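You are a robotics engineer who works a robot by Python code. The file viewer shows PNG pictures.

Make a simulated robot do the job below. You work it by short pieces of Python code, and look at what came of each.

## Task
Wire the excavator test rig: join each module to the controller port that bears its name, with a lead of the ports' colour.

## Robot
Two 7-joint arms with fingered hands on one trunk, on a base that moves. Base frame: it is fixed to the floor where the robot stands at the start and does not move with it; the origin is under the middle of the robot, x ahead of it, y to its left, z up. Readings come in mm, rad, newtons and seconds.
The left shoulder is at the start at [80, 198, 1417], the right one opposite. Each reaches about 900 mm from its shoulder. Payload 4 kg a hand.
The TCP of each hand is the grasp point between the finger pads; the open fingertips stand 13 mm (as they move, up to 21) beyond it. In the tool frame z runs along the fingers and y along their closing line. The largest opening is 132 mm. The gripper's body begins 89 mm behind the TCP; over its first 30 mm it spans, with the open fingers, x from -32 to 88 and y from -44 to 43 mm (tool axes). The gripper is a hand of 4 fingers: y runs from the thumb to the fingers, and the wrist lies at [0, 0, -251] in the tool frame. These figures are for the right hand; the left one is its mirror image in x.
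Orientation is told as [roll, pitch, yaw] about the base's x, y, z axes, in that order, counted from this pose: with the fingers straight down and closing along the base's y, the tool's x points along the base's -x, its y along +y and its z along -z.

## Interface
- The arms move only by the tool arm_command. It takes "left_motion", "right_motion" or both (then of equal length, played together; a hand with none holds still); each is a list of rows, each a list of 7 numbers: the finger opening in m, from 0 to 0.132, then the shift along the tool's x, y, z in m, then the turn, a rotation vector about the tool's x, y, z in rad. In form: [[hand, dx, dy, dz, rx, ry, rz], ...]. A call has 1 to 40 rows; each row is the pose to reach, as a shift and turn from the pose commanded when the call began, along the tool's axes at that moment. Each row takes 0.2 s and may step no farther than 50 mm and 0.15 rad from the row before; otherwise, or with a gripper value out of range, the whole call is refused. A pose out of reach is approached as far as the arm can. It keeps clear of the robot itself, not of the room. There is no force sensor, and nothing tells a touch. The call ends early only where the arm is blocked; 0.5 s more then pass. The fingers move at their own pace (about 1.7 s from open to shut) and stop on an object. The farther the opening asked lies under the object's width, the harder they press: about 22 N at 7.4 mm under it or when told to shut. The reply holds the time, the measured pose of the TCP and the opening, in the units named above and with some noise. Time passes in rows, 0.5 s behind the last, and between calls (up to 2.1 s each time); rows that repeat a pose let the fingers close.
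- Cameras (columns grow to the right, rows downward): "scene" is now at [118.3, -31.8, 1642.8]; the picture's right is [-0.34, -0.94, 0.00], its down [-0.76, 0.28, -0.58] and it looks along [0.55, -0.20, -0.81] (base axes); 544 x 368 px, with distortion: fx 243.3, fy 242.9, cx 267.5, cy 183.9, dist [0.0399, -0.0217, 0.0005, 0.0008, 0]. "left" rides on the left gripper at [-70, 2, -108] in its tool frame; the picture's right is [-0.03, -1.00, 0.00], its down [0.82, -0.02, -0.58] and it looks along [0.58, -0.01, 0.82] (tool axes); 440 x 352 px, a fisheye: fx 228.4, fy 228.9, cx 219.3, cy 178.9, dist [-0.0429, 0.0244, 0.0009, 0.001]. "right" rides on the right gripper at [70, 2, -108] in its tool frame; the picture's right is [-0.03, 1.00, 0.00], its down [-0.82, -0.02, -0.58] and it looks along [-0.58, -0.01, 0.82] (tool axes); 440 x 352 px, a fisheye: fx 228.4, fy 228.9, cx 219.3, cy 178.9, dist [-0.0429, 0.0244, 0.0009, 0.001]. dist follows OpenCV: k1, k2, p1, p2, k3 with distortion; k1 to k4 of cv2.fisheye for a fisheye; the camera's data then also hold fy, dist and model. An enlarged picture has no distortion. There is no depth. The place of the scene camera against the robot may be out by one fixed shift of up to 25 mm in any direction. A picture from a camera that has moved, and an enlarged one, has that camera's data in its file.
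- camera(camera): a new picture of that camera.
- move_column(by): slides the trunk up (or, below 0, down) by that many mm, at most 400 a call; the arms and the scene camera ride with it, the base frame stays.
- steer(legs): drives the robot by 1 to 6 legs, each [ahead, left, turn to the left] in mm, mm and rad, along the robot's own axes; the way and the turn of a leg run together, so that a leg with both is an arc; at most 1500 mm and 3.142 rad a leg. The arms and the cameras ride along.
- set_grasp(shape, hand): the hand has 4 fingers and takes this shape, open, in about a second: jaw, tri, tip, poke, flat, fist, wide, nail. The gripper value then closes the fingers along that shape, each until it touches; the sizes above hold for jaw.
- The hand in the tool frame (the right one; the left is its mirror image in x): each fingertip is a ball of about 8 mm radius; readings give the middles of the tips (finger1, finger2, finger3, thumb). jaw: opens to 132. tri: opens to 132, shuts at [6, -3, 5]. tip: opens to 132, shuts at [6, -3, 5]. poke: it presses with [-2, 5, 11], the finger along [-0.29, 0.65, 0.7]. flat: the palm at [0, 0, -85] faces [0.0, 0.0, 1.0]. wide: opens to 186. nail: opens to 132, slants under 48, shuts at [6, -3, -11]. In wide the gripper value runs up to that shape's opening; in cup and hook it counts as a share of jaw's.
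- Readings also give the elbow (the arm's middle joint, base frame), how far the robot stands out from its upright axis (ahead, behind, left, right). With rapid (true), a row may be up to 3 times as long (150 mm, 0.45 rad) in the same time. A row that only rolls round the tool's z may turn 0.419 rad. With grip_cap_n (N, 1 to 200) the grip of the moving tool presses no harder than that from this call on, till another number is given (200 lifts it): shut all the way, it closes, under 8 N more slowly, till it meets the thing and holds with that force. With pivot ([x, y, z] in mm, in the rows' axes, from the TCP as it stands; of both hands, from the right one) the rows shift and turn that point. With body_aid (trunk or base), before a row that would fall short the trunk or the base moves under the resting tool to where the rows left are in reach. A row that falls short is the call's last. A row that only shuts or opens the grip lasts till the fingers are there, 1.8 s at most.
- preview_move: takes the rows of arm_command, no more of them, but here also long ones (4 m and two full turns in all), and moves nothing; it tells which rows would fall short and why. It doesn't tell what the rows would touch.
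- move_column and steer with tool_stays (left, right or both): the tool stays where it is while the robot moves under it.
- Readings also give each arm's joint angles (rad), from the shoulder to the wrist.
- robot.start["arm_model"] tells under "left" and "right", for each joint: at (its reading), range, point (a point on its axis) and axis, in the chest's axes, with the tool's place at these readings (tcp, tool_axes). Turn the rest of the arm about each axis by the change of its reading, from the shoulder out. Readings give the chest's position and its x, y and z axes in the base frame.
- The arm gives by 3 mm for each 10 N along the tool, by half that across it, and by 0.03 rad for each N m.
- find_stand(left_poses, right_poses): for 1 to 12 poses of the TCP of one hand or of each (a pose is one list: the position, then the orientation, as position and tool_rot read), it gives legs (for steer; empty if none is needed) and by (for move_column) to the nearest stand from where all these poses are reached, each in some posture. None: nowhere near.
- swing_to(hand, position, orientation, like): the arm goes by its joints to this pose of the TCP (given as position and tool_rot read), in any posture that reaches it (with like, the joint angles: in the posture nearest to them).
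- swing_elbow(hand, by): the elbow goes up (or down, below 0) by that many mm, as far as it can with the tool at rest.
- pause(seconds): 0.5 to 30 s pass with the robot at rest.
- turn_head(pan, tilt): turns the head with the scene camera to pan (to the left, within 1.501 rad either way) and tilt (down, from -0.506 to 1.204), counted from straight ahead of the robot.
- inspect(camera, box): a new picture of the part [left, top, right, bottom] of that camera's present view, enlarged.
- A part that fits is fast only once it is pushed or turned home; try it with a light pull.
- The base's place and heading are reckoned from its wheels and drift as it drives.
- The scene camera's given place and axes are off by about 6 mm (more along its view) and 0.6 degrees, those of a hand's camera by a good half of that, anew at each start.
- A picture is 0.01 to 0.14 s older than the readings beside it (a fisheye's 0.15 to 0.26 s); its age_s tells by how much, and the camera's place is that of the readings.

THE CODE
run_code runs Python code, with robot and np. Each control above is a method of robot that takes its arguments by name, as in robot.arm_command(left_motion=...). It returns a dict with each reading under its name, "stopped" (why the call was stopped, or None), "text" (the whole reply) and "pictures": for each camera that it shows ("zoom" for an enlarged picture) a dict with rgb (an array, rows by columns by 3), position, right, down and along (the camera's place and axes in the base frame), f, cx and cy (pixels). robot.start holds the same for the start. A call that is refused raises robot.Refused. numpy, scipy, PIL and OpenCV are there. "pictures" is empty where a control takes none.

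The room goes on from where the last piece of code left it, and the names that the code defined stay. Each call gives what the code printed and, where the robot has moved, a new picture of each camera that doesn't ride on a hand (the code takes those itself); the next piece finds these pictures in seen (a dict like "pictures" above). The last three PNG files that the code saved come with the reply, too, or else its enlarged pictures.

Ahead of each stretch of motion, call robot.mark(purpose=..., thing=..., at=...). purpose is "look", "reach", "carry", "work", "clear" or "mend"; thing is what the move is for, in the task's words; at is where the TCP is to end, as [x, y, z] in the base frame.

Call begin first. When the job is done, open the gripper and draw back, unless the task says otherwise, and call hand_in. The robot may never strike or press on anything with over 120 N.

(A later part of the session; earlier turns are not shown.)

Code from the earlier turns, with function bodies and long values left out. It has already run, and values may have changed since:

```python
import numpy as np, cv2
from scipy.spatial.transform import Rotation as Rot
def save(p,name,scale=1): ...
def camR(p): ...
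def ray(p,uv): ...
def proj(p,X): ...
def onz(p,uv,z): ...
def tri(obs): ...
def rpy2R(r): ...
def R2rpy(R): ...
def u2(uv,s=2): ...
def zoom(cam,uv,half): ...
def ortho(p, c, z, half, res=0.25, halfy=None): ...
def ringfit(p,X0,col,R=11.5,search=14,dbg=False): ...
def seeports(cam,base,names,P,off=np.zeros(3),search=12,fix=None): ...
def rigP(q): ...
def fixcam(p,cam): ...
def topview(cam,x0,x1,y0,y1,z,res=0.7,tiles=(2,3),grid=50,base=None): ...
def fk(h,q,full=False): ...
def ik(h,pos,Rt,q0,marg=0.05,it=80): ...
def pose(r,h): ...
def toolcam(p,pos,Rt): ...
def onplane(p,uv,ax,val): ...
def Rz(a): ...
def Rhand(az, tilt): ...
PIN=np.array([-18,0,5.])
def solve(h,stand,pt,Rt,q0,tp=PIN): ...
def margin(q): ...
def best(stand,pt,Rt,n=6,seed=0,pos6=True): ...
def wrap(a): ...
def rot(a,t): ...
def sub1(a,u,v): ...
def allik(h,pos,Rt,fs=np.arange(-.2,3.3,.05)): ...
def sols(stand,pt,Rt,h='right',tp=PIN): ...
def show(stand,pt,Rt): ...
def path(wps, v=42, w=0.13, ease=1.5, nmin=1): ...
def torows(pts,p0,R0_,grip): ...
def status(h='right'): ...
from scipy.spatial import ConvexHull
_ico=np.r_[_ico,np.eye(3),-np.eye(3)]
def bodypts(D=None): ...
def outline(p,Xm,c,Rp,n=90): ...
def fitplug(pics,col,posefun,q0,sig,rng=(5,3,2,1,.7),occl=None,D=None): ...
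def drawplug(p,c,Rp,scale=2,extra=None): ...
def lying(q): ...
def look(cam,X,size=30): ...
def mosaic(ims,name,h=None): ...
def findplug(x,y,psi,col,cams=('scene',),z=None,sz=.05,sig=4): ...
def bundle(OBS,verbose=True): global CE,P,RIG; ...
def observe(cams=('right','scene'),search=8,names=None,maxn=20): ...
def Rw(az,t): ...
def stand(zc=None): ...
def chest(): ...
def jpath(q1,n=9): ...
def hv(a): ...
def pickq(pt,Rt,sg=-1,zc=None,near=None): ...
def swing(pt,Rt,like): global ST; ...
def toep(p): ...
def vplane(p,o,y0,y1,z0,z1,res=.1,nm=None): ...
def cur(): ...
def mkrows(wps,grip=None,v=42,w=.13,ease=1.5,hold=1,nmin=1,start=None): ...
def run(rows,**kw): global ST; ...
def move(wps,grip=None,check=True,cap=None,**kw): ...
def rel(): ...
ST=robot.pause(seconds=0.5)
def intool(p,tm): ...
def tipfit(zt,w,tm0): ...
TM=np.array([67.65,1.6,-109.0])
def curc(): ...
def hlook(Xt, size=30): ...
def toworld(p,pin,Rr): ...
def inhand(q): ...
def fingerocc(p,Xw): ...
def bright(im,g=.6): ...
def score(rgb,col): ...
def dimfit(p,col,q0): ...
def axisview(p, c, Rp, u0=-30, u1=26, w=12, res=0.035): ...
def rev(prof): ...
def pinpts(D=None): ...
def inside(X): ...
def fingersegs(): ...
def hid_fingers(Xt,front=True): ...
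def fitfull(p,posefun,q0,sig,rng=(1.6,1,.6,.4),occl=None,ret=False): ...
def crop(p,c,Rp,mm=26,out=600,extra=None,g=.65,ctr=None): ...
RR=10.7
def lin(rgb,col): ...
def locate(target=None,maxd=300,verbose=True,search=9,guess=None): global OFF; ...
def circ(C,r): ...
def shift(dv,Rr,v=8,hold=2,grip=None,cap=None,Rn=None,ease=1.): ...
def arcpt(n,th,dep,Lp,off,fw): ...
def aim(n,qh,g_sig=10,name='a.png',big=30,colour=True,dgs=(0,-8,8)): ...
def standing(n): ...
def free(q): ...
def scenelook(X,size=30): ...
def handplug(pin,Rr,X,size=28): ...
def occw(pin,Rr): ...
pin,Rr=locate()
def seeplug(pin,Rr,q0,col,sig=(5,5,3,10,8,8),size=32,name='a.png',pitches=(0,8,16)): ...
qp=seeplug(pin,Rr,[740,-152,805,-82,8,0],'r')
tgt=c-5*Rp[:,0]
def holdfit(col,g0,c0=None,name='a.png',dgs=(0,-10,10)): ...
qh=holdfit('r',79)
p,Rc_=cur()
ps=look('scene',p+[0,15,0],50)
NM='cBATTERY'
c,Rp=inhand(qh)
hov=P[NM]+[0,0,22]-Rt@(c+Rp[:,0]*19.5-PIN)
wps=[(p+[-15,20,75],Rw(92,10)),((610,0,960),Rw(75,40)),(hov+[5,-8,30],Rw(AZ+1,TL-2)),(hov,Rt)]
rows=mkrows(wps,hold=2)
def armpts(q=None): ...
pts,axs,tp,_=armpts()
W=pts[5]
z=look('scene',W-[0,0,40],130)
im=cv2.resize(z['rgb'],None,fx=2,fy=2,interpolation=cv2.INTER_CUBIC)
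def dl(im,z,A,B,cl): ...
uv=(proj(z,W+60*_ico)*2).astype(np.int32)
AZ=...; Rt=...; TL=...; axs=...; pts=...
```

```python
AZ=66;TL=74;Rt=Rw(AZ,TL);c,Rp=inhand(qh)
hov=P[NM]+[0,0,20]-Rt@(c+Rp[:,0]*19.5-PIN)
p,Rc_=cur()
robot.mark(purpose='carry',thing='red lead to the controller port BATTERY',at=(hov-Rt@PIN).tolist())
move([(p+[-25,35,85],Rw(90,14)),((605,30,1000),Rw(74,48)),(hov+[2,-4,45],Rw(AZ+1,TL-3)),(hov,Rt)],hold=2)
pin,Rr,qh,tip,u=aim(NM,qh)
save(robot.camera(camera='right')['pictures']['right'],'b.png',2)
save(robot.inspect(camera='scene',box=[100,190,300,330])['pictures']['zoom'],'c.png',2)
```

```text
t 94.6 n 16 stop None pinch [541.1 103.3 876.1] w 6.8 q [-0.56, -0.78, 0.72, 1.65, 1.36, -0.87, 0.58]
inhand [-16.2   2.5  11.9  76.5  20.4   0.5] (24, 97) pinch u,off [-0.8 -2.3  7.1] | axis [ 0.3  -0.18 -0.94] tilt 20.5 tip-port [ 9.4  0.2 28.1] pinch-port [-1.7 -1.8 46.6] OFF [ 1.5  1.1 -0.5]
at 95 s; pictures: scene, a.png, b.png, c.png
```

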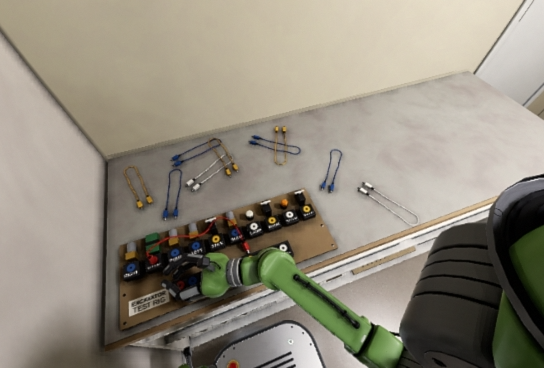

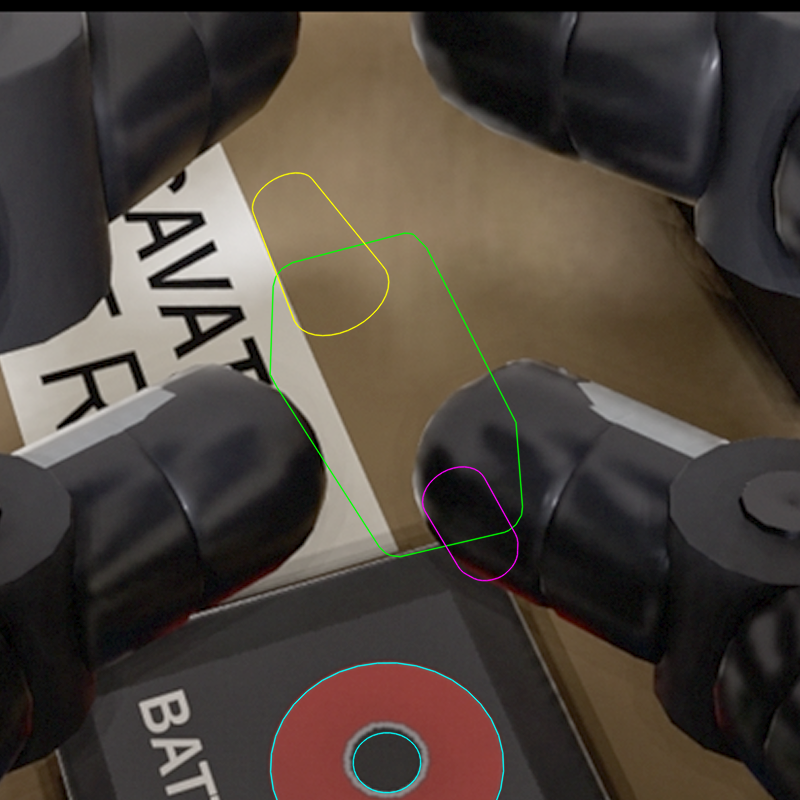

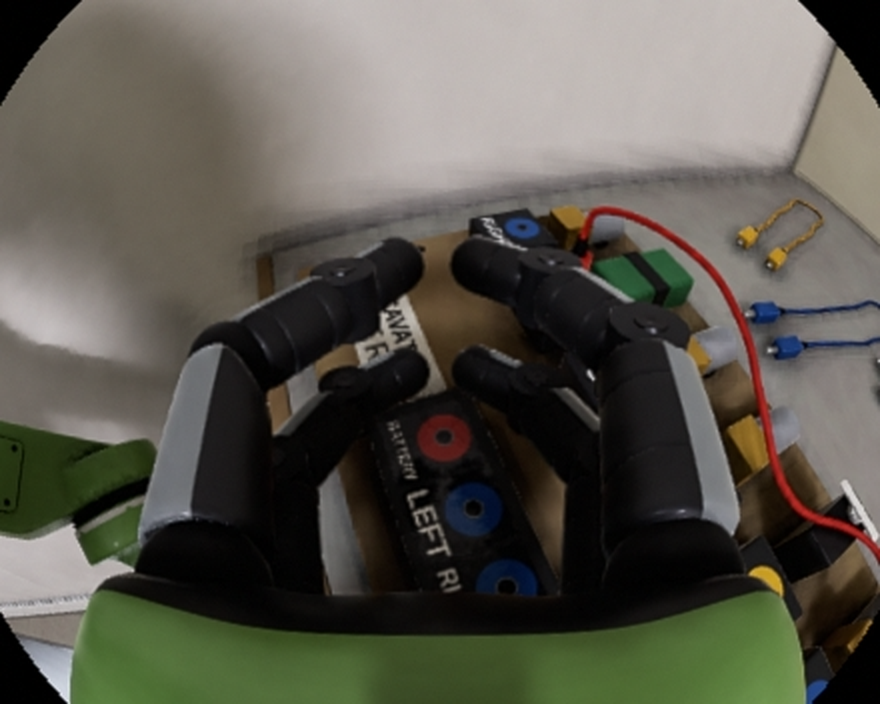

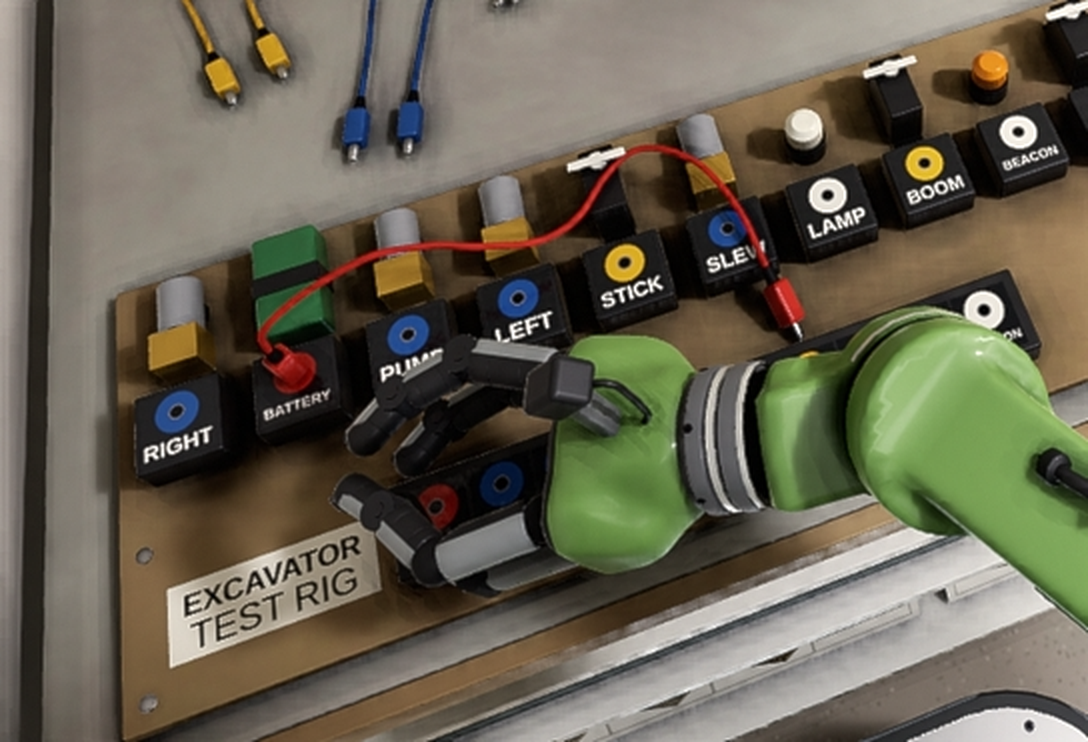

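```python
print(ST['right_fingertips'])
X=onz(fixcam(seen['scene'],'scene'),[(246,246)],815)[0];print(X)
p1=look('scene',X,40);save(p1,'a.png',2)
pin,Rr=locate()
topview('scene',500,760,-220,200,820,res=0.3,tiles=(2,3),grid=20)[0].save('b.png')
```

```text
[[17.9, 11.1, 4.7], [-18.2, 11.4, 5.1], [-17.6, -11.2, 4.5], [18.5, -11.4, 5.2]]
[572.59 -90.3  815.  ]
loc off [ 1.8  1.6 -1.2] rot [-0.23  0.2  -0.18] inl 212/216 {'mRIGHT': 72, 'cBATTERY': 72, 'cLEFT': 72}
at 95 s; pictures: a.png, b.png
```

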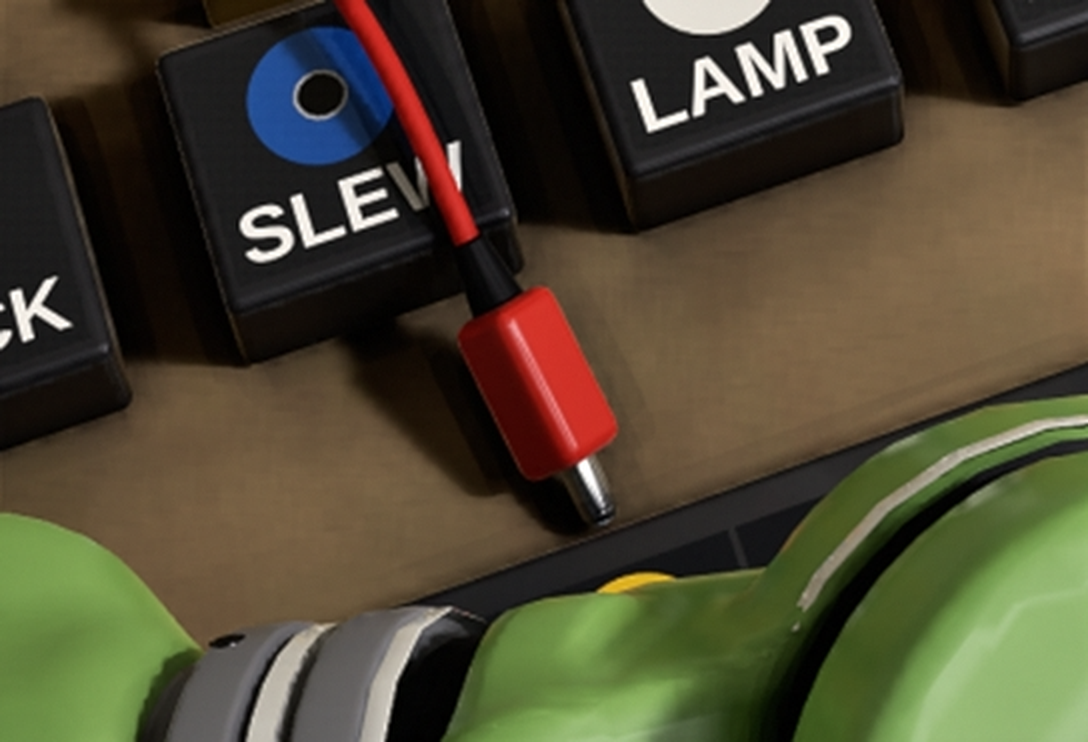

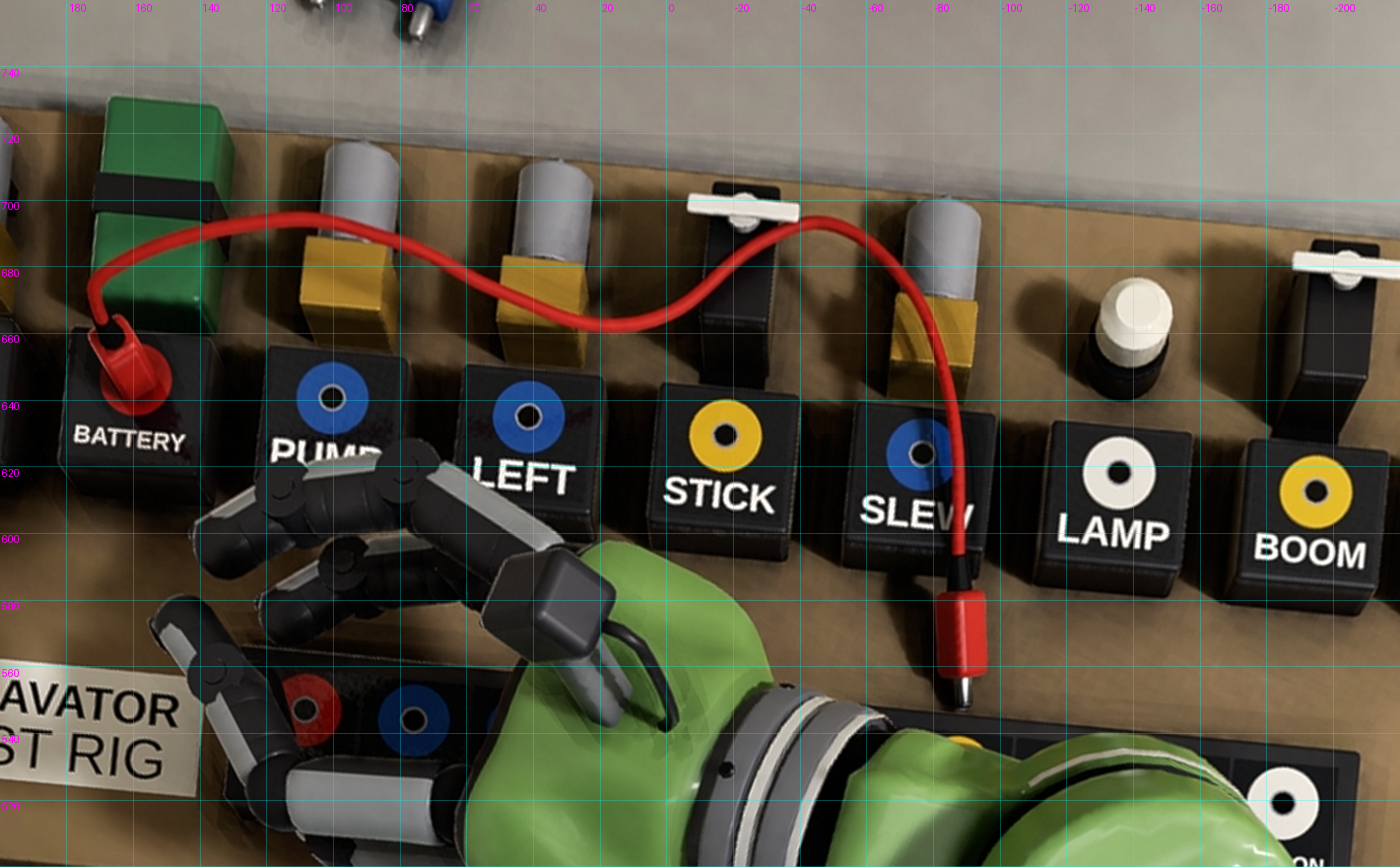

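```python
p1=look('scene',np.array([570,-88,818.]),26);res=[]
for pt in(20,30,40):
    for ro in(-35,-15,15,35):
        q=fitplug([p1],'r',free,[570,-88,818,180,pt,ro],[4,4,1,6,1,2])[0];o=fitfull(p1,free,q,[2,2,1,5,5,8],rng=(2,1.4,1,.6));res.append(o)
res.sort(key=lambda o:-o[1]);print(*[(o[0].round(1),o[1:]) for o in res[:4]],sep='\n')
qp=res[0][0];c,Rp=free(qp);print('tip',c+Rp[:,0]*19.5,'relief end',c-22*Rp[:,0],Rp.round(2))
save(crop(p1,c,Rp,mm=30,out=700),'a.png')
print(show(stand(),c-5*Rp[:,0],Rw(0,36)))
```

```text
(array([570.2, -88.3, 820.2, 185.1,  30.3, -34.9]), (133, 169))
(array([569.9, -88.3, 820.7, 185.1,  29.9, -35.6]), (132, 170))
(array([570.3, -88.3, 819.7, 185. ,  30.1, -35.8]), (132, 169))
(array([570.4, -88.4, 819.5, 184.9,  29.7,  45. ]), (129, 170))
tip [553.39 -89.8  810.31] relief end [589.08 -86.61 831.25] [[-0.86  0.36 -0.36]
 [-0.08 -0.79 -0.61]
 [-0.5  -0.49  0.71]]
 0.49 [-0.7, -0.7, 0.6, 1.9, 2.3, 1.6, -1.5]       0.38 [-0.7, -0.8, 0.8, 1.8, 0.1, -1.6, 2.6]
at 95 s; pictures: a.png
```

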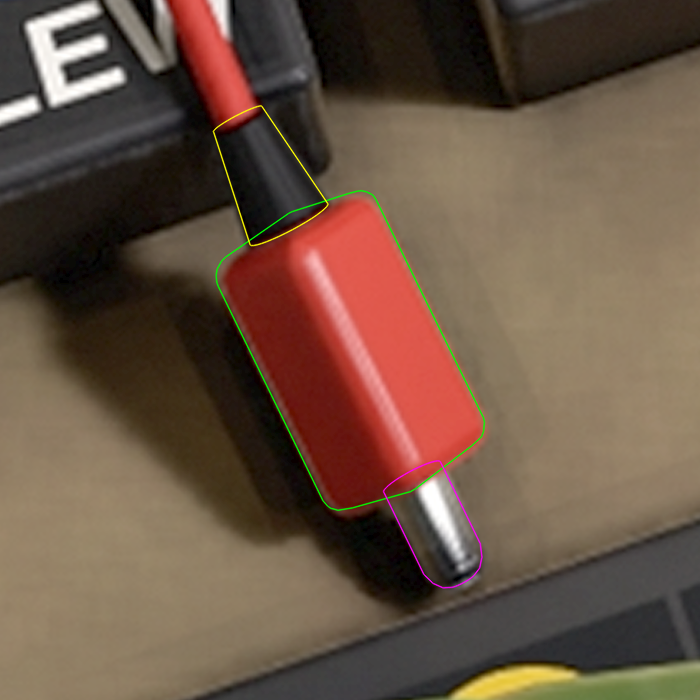

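```python
def rollz(Rt,axis,deg):return Rot.from_rotvec(np.radians(deg)*axis/np.linalg.norm(axis)).as_matrix()@Rt
c=np.array([570.2,-88.3,819.5]);ua=Rp[:,0];tgt=c-4.5*ua
Rt=rollz(Rw(5,35),ua,-17);print(Rt.round(2))
pre=tgt-Rt[:,2]*32
robot.mark(purpose='mend',thing='red lead: pick the dropped plug up again',at=(tgt-Rt@PIN).tolist())
rows=mkrows([((535,60,915),Rw(52,62)),(pre+[-12,15,35],rollz(Rw(12,39),ua,-13)),(pre,Rt)],grip=.024,hold=2,start=(pin,Rr))
t=robot.preview_move(right_motion=rows)['text'];print(len(rows),t)
if 'every row' in t:
    run(rows);pin,Rr=locate();print(pin,pre)
    p2=handplug(pin,Rr,c,40);o=fitfull(p2,free,qp,[2,2,2,4,5,10],rng=(2.5,1.6,1,.6),occl=occw(pin,Rr));print(o)
    mosaic([crop(p2,*free(o[0]),mm=40,out=700),cv2.resize(robot.camera(camera='right')['pictures']['right']['rgb'],(875,700),interpolation=cv2.INTER_CUBIC)],'a.png')
```

```text
[[ 0.82  0.23  0.52]
 [ 0.05 -0.94  0.34]
 [ 0.57 -0.25 -0.78]]
13 every row is in reach
right fingertips at the last pose, as now bent (base frame): [[587.0, -109.0, 864.0], [558.0, -111.0, 843.0], [552.0, -90.0, 849.0], [582.0, -88.0, 869.0]]
t 97.4 n 13 stop None pinch [ 554.6 -103.3  842.6] w 23.7 q [-0.24, -0.88, 0.74, 2.0, 0.7, -1.47, 1.97]
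loc off [ 2.8  0.8 -0.8] rot [-0.01  0.4   0.04] inl 847/862 {'mPUMP': 72, 'mLEFT': 72, 'mSTICK': 72, 'mSLEW': 57, 'mLAMP': 53, 'mBOOM': 72, 'mBEACON': 72, 'cBATTERY': 72, 'cLEFT': 72, 'cRIGHT': 36, 'cPUMP': 16, 'cSTICK': 72, 'cBUCKET': 72, 'cLAMP': 52}
[ 557.26 -100.08  842.51] [557.31 -98.78 846.79]
(array([569.41, -88.27, 820.77, 184.6 ,  26.28, -36.4 ]), 149, 159)
at 97 s; pictures: scene, a.png
```

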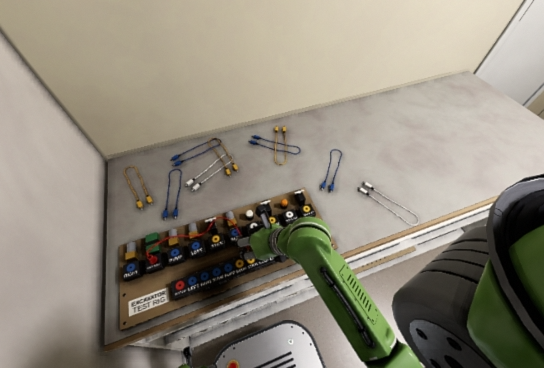

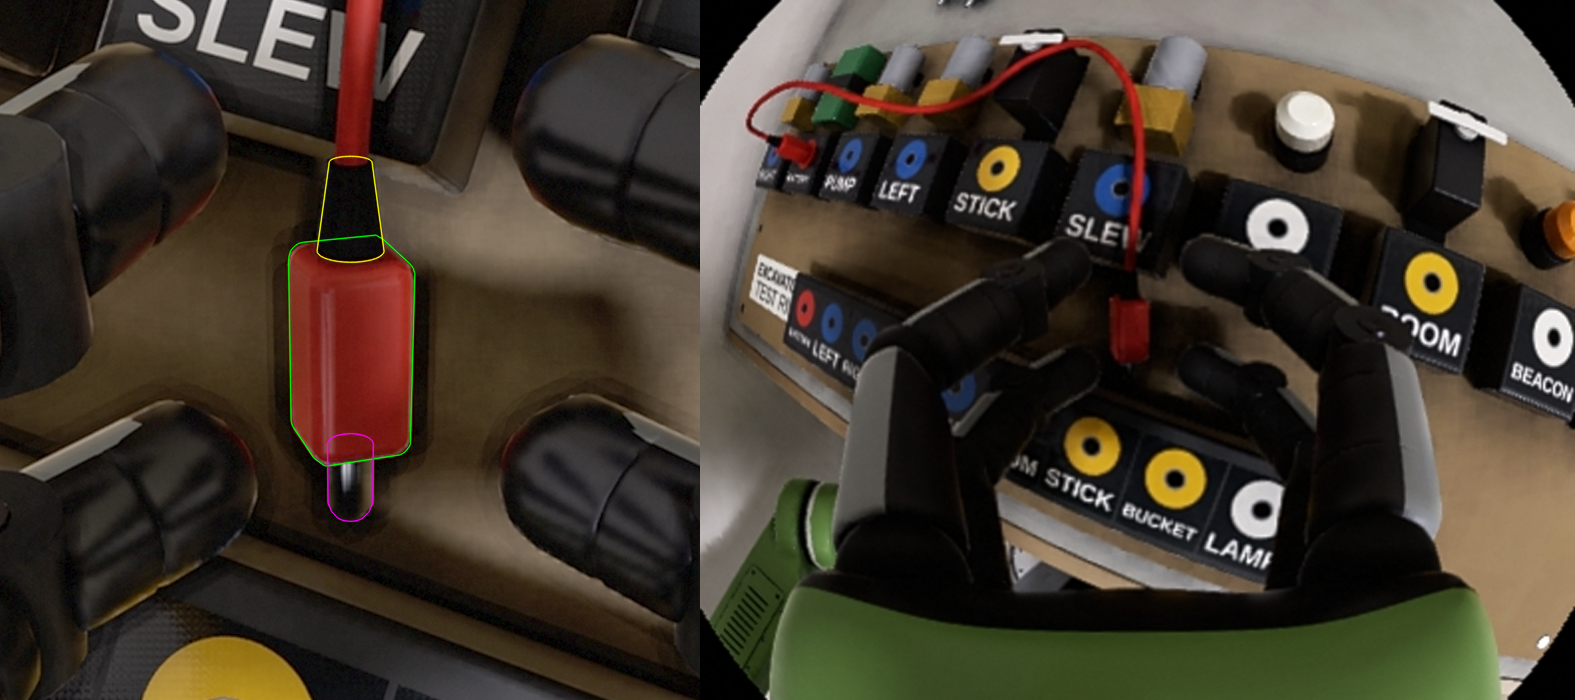

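```python
c,Rp=free(o[0]);ua=Rp[:,0];tgt=c-4.5*ua;Rt=rollz(Rw(o[0][3]-180,31),ua,-17)
rows=mkrows([(tgt-Rt[:,2]*8,Rt),(tgt,Rt)],grip=.021,v=8,w=.04,hold=1,start=(pin,Rr),ease=1);rows+=[[0.]+rows[-1][1:]]*3
run(rows,grip_cap_n=15);print(ST['right_fingertips']);pin,Rr=locate();print(pin,tgt)
qh=holdfit('r',92,name='b.png')
```

```text
t 104.3 n 9 stop None pinch [571.7 -88.5 826.5] w 4.6 q [-0.28, -0.79, 0.78, 1.87, 0.7, -1.54, 2.08]
[[18.6, 7.8, 1.9], [-18.2, 11.1, 4.5], [-17.7, -10.9, 4.8], [18.2, -2.7, 1.4]]
loc off [ 2.4  0.9 -2. ] rot [-0.16  0.36  0.01] inl 766/767 {'mPUMP': 72, 'mLEFT': 72, 'mSTICK': 72, 'mSLEW': 40, 'mLAMP': 48, 'mBOOM': 72, 'cBATTERY': 72, 'cLEFT': 72, 'cRIGHT': 72, 'cBOOM': 31, 'cSTICK': 72, 'cBUCKET': 72}
[573.58 -87.27 826.87] [573.43 -87.95 822.76]
inhand [-25.7  -0.4   9.2  95.7  -1.8  -3.2] (88, 118) pinch u,off [-7.2 -0.1  4.9]
at 104 s; pictures: scene, b.png
```

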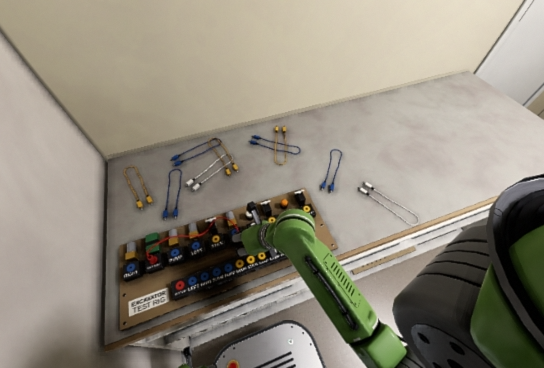

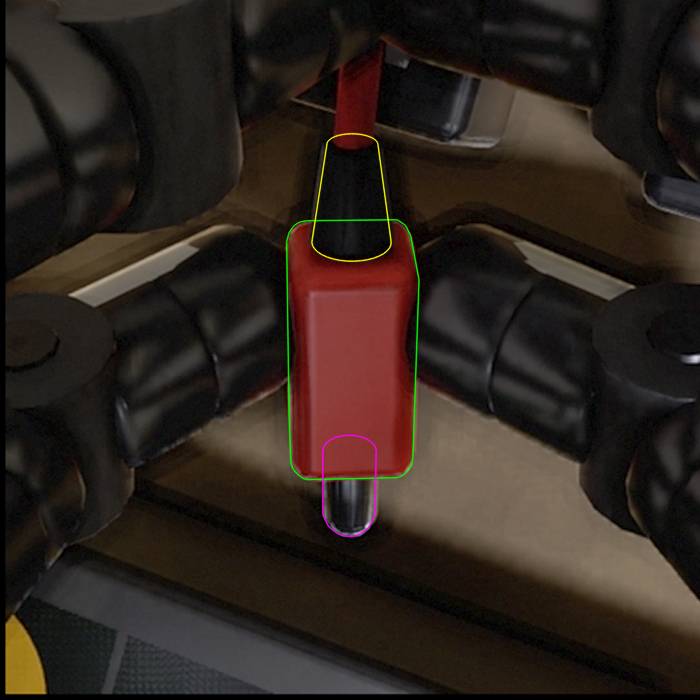

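```python
NM='cBATTERY';AZ=64;TL=80;Rt=Rw(AZ,TL);c,Rp=inhand(qh)
hov=P[NM]+[0,0,18]-Rt@(c+Rp[:,0]*19.5-PIN)
robot.mark(purpose='carry',thing='red lead to the controller port BATTERY',at=(hov-Rt@PIN).tolist())
rows=mkrows([(pin+[0,0,30],Rr),((575,-50,945),Rw(22,52)),((560,60,955),Rw(52,72)),(hov+[2,-4,30],Rw(AZ-1,TL-1)),(hov,Rt)],hold=2,v=36,start=(pin,Rr))
t=robot.preview_move(right_motion=rows)['text'];print(len(rows),t)
if 'every row' in t:
    run(rows);print(hov,locate(verbose=False)[0],cur()[0])
    for i in range(2):
        ST=robot.pause(seconds=0.5);print(ST['time_s'],locate(verbose=False)[0],cur()[0])
    pin,Rr,qh,tip,u=aim(NM,qh)
    save(robot.inspect(camera='scene',box=[100,190,300,330])['pictures']['zoom'],'c.png',2)
```

```text
16 every row is in reach
right fingertips at the last pose, as now bent (base frame): [[551.0, 106.0, 910.0], [553.0, 102.0, 874.0], [533.0, 112.0, 874.0], [541.0, 111.0, 910.0]]
t 107.6 n 16 stop None pinch [542.5 106.5 873.9] w 4.6 q [-0.57, -0.52, 0.22, 1.9, 1.46, -0.77, 0.46]
[545.52 108.27 874.07] [544.59 107.51 875.06] [542.52 106.45 873.92]
108.1 [544.92 107.33 874.73] [542.52 106.43 874.02]
108.6 [544.87 107.29 874.75] [542.52 106.43 874.02]
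inhand [-23.2  -0.2   6.1  93.9  -1.2  -1.4] (103, 118) pinch u,off [-5.1  0.1  1.5] | axis [-0.12 -0.2  -0.97] tilt 13.6 tip-port [-1.2 -3.  21.9] pinch-port [ 1.2  0.5 46.1] OFF [ 1.7  1.8 -1.9]
at 109 s; pictures: scene, a.png, c.png
```

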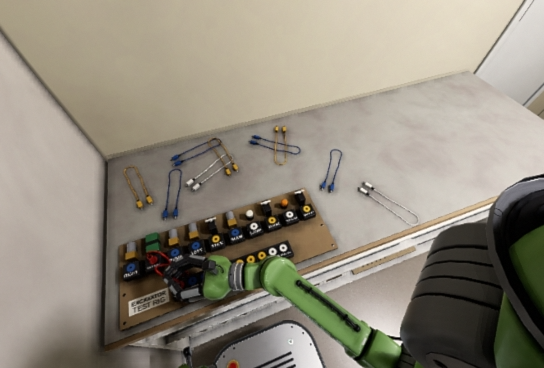

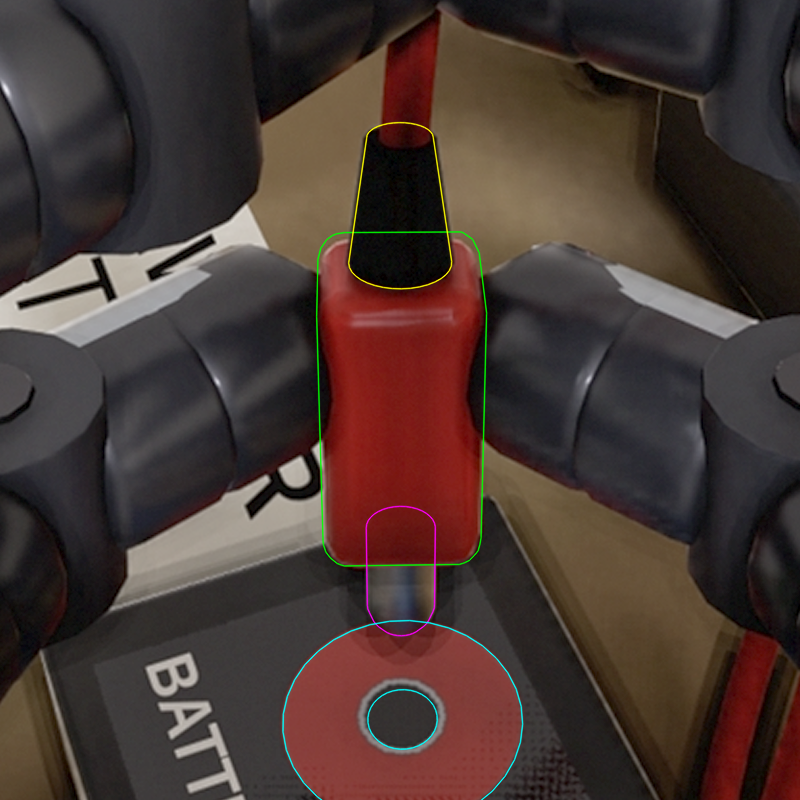

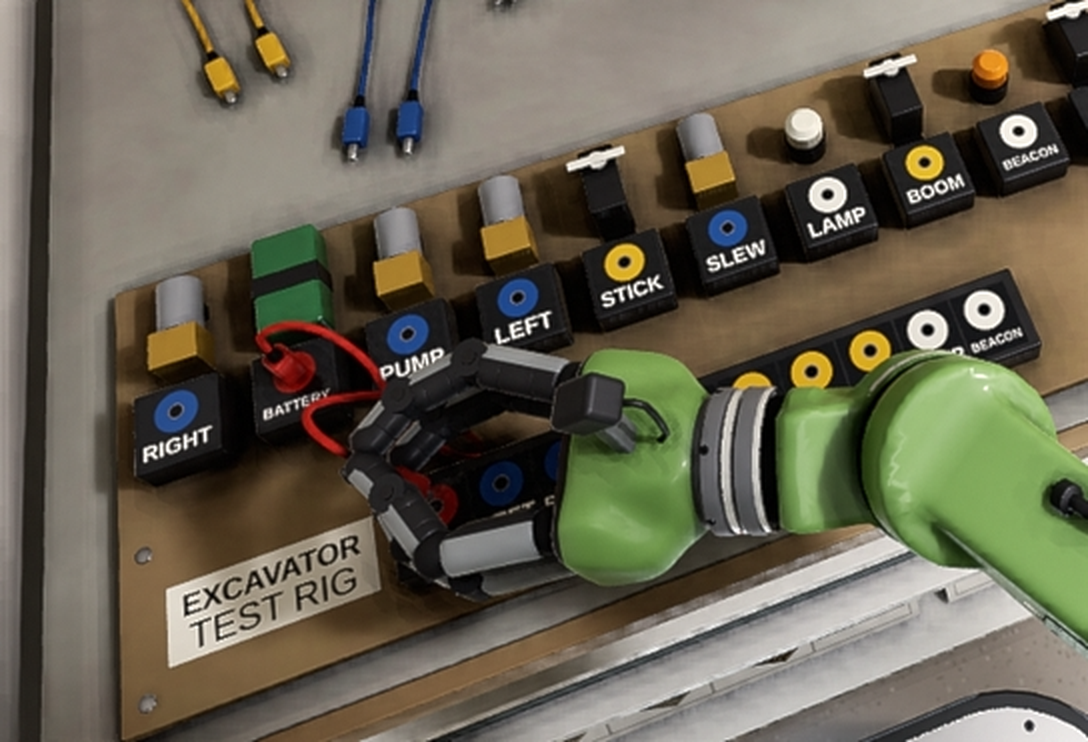

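```python
def tipw(pin,Rr,qh):
    c,Rp=inhand(qh);return pin+Rr@(c+Rp[:,0]*19.5-PIN),Rr@Rp[:,0]
def level(Rr,qh):
    # hand orientation with the plug's axis in the vertical plane across the closing line
    u=Rr@inhand(qh)[1][:,0];y=Rr[:,1]*[1,1,0];y/=np.linalg.norm(y);ax=np.cross(y,[0,0,1.]);a=np.arctan2(u@y,-u[2])
    for s in(1,-1):
        Rn=Rot.from_rotvec(s*a*ax).as_matrix()@Rr
        if abs((Rn@inhand(qh)[1][:,0])@y)<abs(u@y)*.5+1e-6:return Rn
    return Rr
def near(n,pin,Rr,qh,h=4.):
    Rn=level(Rr,qh);t,_=tipw(np.zeros(3),Rn,qh);tg=P[n]+[0,0,h]-t
    run(mkrows([(tg*[1,1,0]*.9+pin*[.1,.1,0]+[0,0,.5*(tg[2]+pin[2])],Rn),(tg,Rn)],v=6,w=.03,hold=2,start=(pin,Rr),ease=1))
qa=np.array(qh);qa[[0,2]]=[-24.3,7.3];qh=qa
robot.mark(purpose='work',thing='red lead: plug into the controller port BATTERY',at=(P[NM]+[0,0,17]-Rr@PIN).tolist())
near(NM,pin,Rr,qh)
pin,Rr,qh,tip,u=aim(NM,qh,colour=False)
save(look('scene',P[NM]+[0,0,15],35),'c.png',2)
```

```text
t 109.9 n 6 stop None pinch [542.5 109.2 857. ] w 4.5 q [-0.6, -0.5, 0.19, 1.86, 1.5, -0.73, 0.36]
inhand [-22.4   0.4   4.9  94.8   0.3  -2.4] (104, 117) pinch u,off [-4.4 -0.4  0.2] | axis [-0.09 -0.24 -0.97] tilt 14.6 tip-port [-0.7 -1.   5. ] pinch-port [ 0.9  4.6 28.2] OFF [ 2.3  1.4 -1.6]
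at 110 s; pictures: scene, a.png, c.png
```

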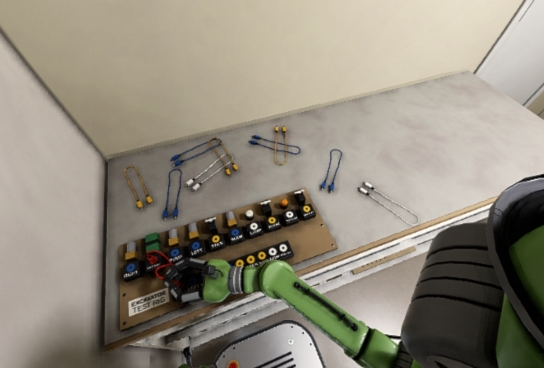

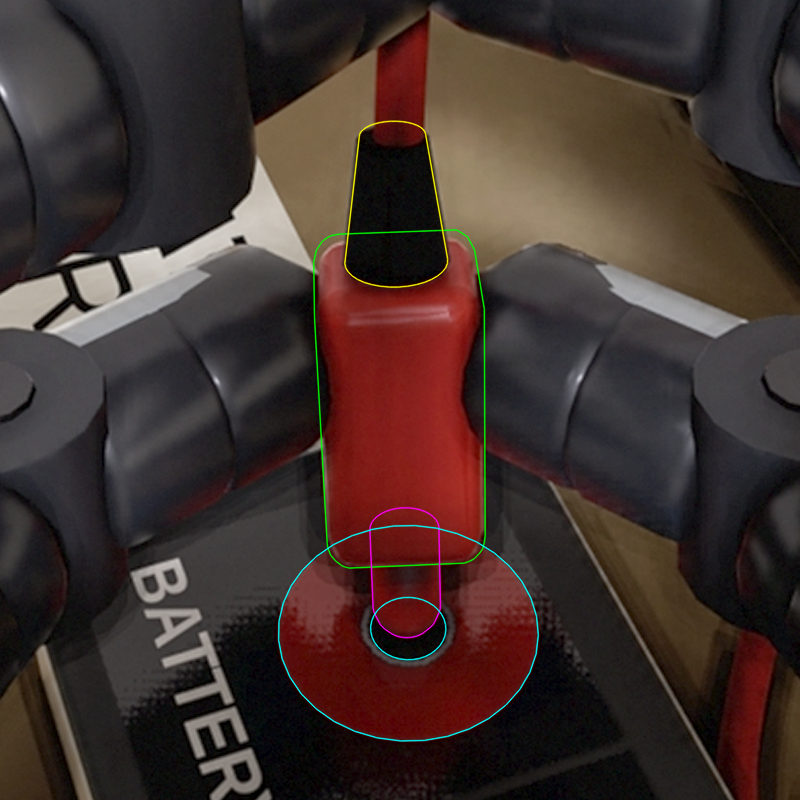

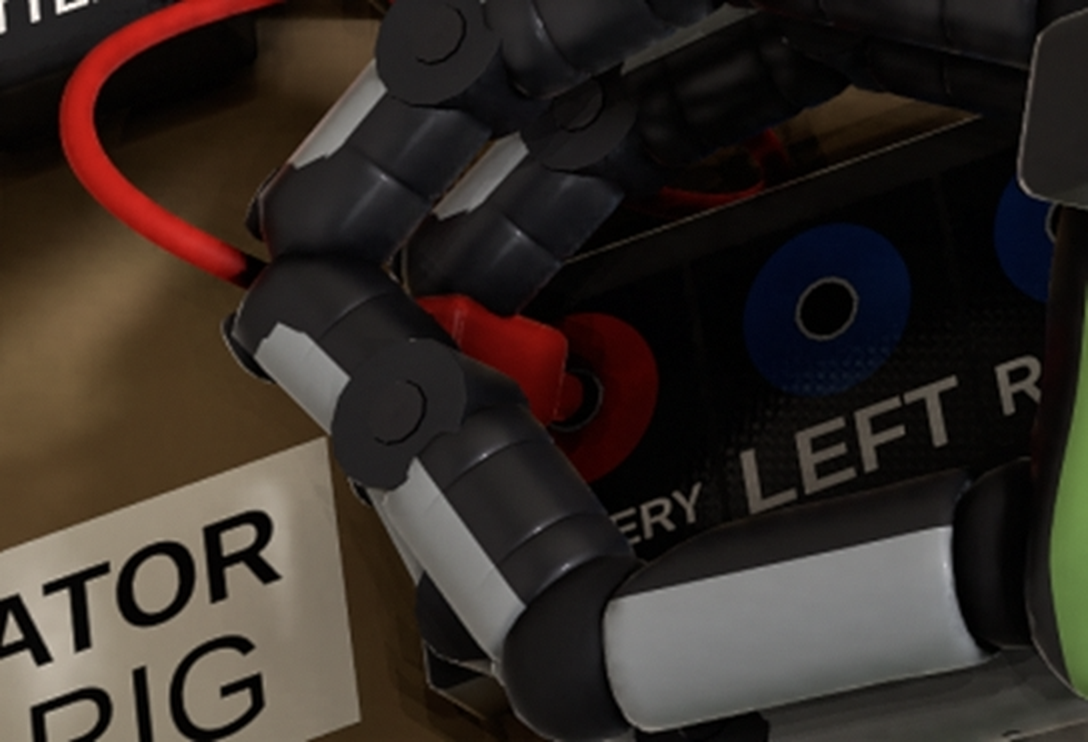

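```python
ps=look('scene',P[NM]+[0,0,15],30);ims=[]
for dd in(0,2.5,5):
    c,Rp=inhand(qh);c=c+(c-TM)/np.linalg.norm(c-TM)*dd
    cw=pin+Rr@(c-PIN);ims.append(crop(ps,cw,Rr@Rp,mm=24,out=640,ctr=P[NM]+[0,0,15],extra=[circ(P[NM],RR)],g=.5))
mosaic(ims,'a.png')
```

```text
at 110 s; pictures: a.png
```

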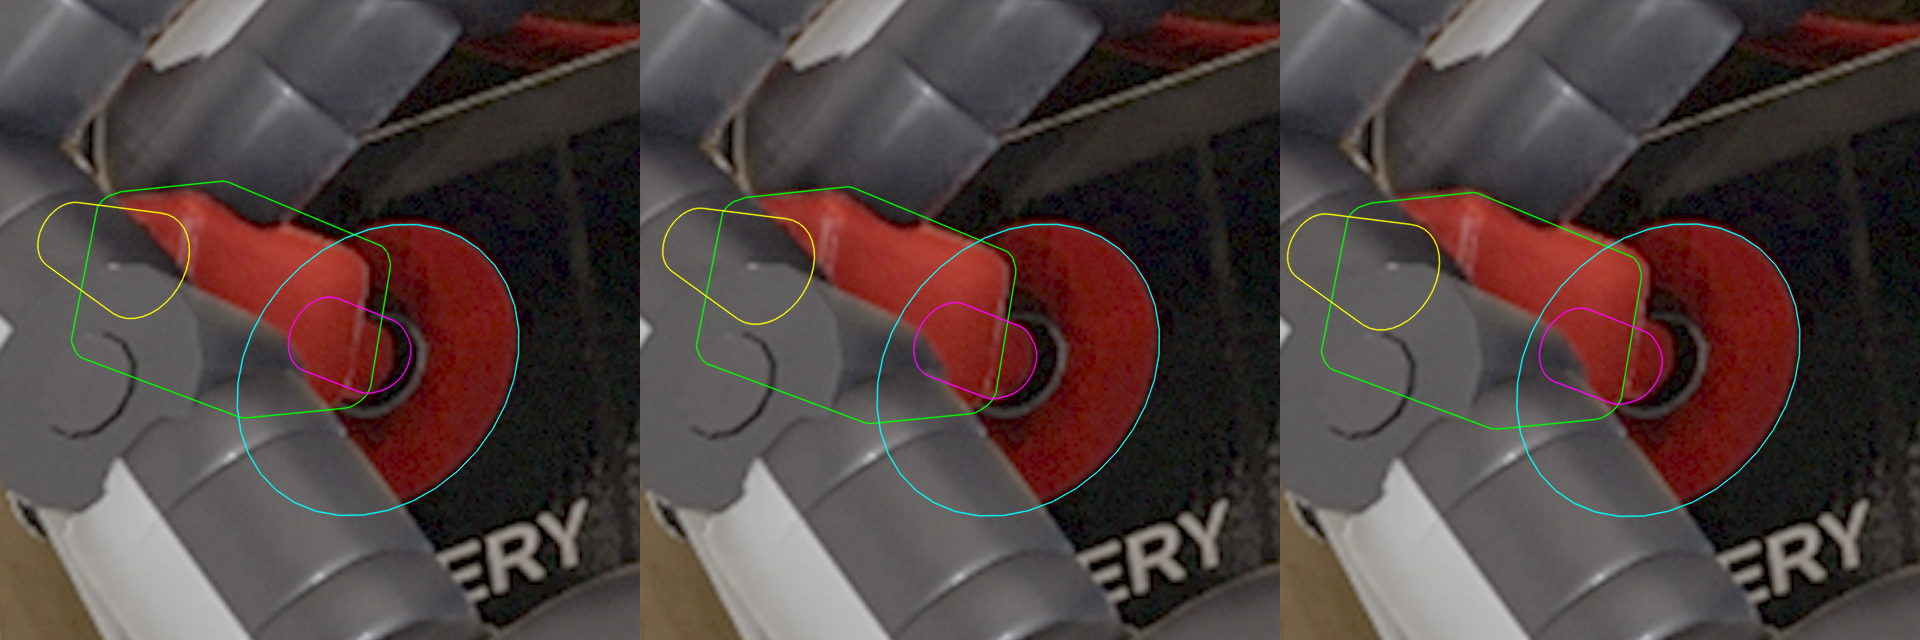

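```python
def deeper(qh,dd):
    q=np.array(qh,float);q[:3]+=(q[:3]-TM)/np.linalg.norm(q[:3]-TM)*dd;return q
qh=deeper(qh,3.4)
def pressrows(n,pin,Rr,qh,over=4.5,v=2.4):
    tip,u=tipw(pin,Rr,qh);r=pin-tip;rv=np.cross(u,[0,0,-1.]);th=np.arcsin(np.linalg.norm(rv));rv*=th/np.linalg.norm(rv)
    def at(s,dep):return P[n]+[0,0,-dep]+Rot.from_rotvec(rv*s).apply(r)
    wps=[(at(0,-1.8 if tip[2]-P[n][2]>2.5 else -(tip[2]-P[n][2])+.3),Rr),(at(0,.3),Rr),(at(.5,1.2),Rr),(at(1,2.4),Rr),(at(1,6.6+over),Rr)]
    return mkrows(wps,v=v,hold=2,start=(pin,Rr),ease=0),wps[-1][0],th
rows,endp,th=pressrows(NM,pin,Rr,qh);print(len(rows),endp-P[NM])
run(rows,grip_cap_n=22)
q0_=np.array(qh);g=np.radians(qh[3]);c,Rp=inhand(qh);uo=(PIN-c)@Rp
def repose(qh,gam):
    c,Rp=inhand(qh);uo=(PIN-c)@Rp;q=np.array(qh,float);q[3]=gam;q[:3]=PIN-inhand(q)[1]@uo;return q
pin,Rr,qh,tip,u=aim(NM,repose(qh,TL),colour=False,dgs=(0,));print('short of command',pin-endp,ST['right_fingertips'])
ps=look('scene',P[NM]+[0,0,15],30);save(crop(ps,*standing(NM)([0.9,AZ,0,0]),out=700,g=.5),'b.png')
```

```text
11 [-1.66 -2.59 14.65]
t 112.2 n 11 stop None pinch [541.2 103.5 848.5] w 4.6 q [-0.57, -0.49, 0.16, 1.85, 1.59, -0.75, 0.27]
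inhand [-20.7  -0.2   5.2  81.6  -1.7  -2.7] (83, 104) pinch u,off [-2.7  0.1 -0.2] | axis [-0.01 -0.01 -1.  ] tilt 0.8 tip-port [-1.3 -2.  -3.4] pinch-port [-0.8 -1.6 18.8] OFF [ 3.   1.1 -3.1]
short of command [0.82 0.96 4.11] [[18.6, 7.8, 1.9], [-18.1, 10.2, 5.0], [-17.7, -10.9, 4.8], [18.0, -2.0, 2.2]]
at 112 s; pictures: scene, a.png, b.png
```

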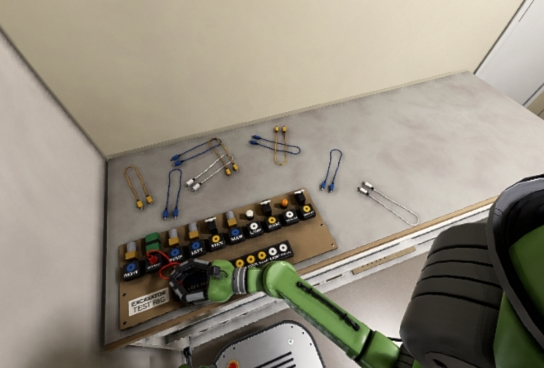

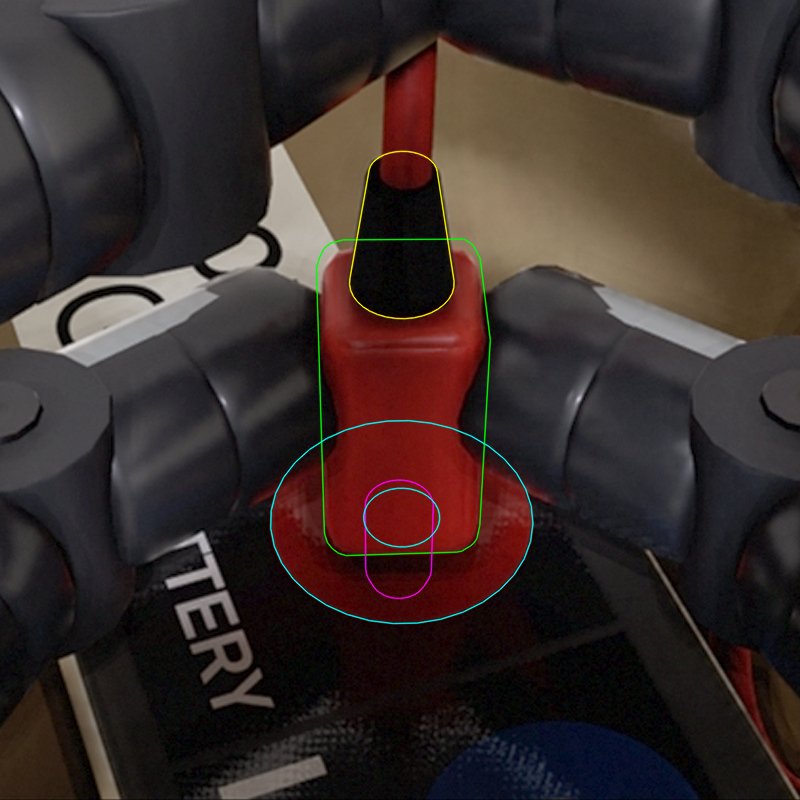

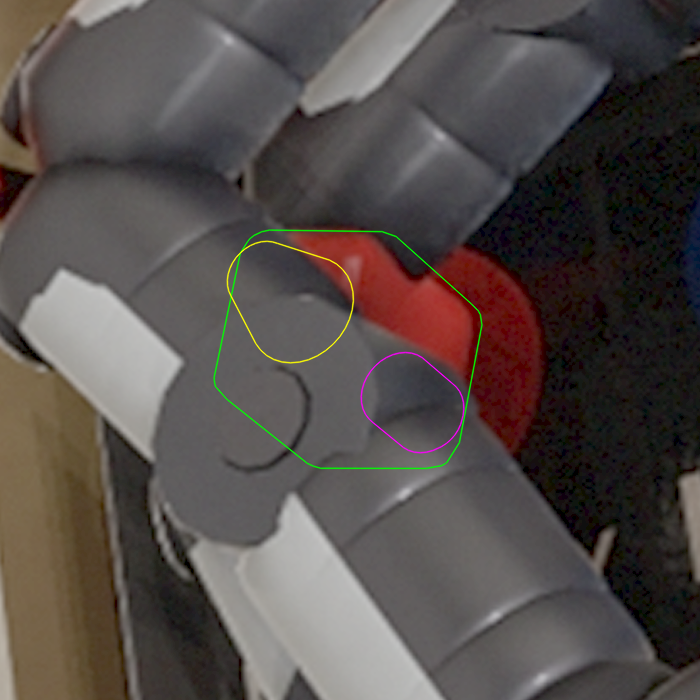

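```python
def seat(n,yaw,name='a.png',g0=(1,3.5)):
    pin,Rr=locate(n,verbose=False);p=handplug(pin,Rr,P[n]+[0,0,15],30);best=None
    for g in g0:
        o=fitfull(p,standing(n),[g,yaw,0,0],[4,4,.08,.08],rng=(2,1.3,.8,.5),occl=occw(pin,Rr))
        if best is None or o[1]>best[1]:best=o
    if name:save(crop(p,*standing(n)(best[0]),out=700,g=.55),name)
    print('seat gap %.2f'%best[0][0],best[0][1:].round(1),best[1:],'pinch-port',(pin-P[n]).round(1));return best[0][0],pin,Rr
g,pin,Rr=seat(NM,AZ)
shift([0,0,-1.5],Rr,v=1.5,ease=0);g,pin,Rr=seat(NM,AZ,name=None)
up=pin[2]-(endp[2]-1.5)+1.0;print(up)
shift([0,0,up],Rr,v=2.5,ease=0);g,pin,Rr=seat(NM,AZ,name='b.png');print('pull',endp[2]-1.5+up-pin[2])
```

```text
seat gap 2.18 [64.5 -0.  -0.1] (63, 105) pinch-port [-0.8 -1.6 18.7]
t 113.1 n 4 stop None pinch [541.2 103.5 848.3] w 4.6 q [-0.57, -0.49, 0.16, 1.85, 1.59, -0.74, 0.27]
seat gap 1.66 [64.9 -0.  -0.1] (55, 99) pinch-port [-1.  -1.8 18.4]
6.248007692645501
t 114.2 n 5 stop None pinch [541.  103.6 848.9] w 4.6 q [-0.57, -0.5, 0.16, 1.85, 1.57, -0.74, 0.3]
seat gap 1.49 [64.  -0.  -0.1] (58, 102) pinch-port [-1.1 -1.8 19. ]
pull 0.43276135188239095
at 114 s; pictures: scene, a.png, b.png
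```

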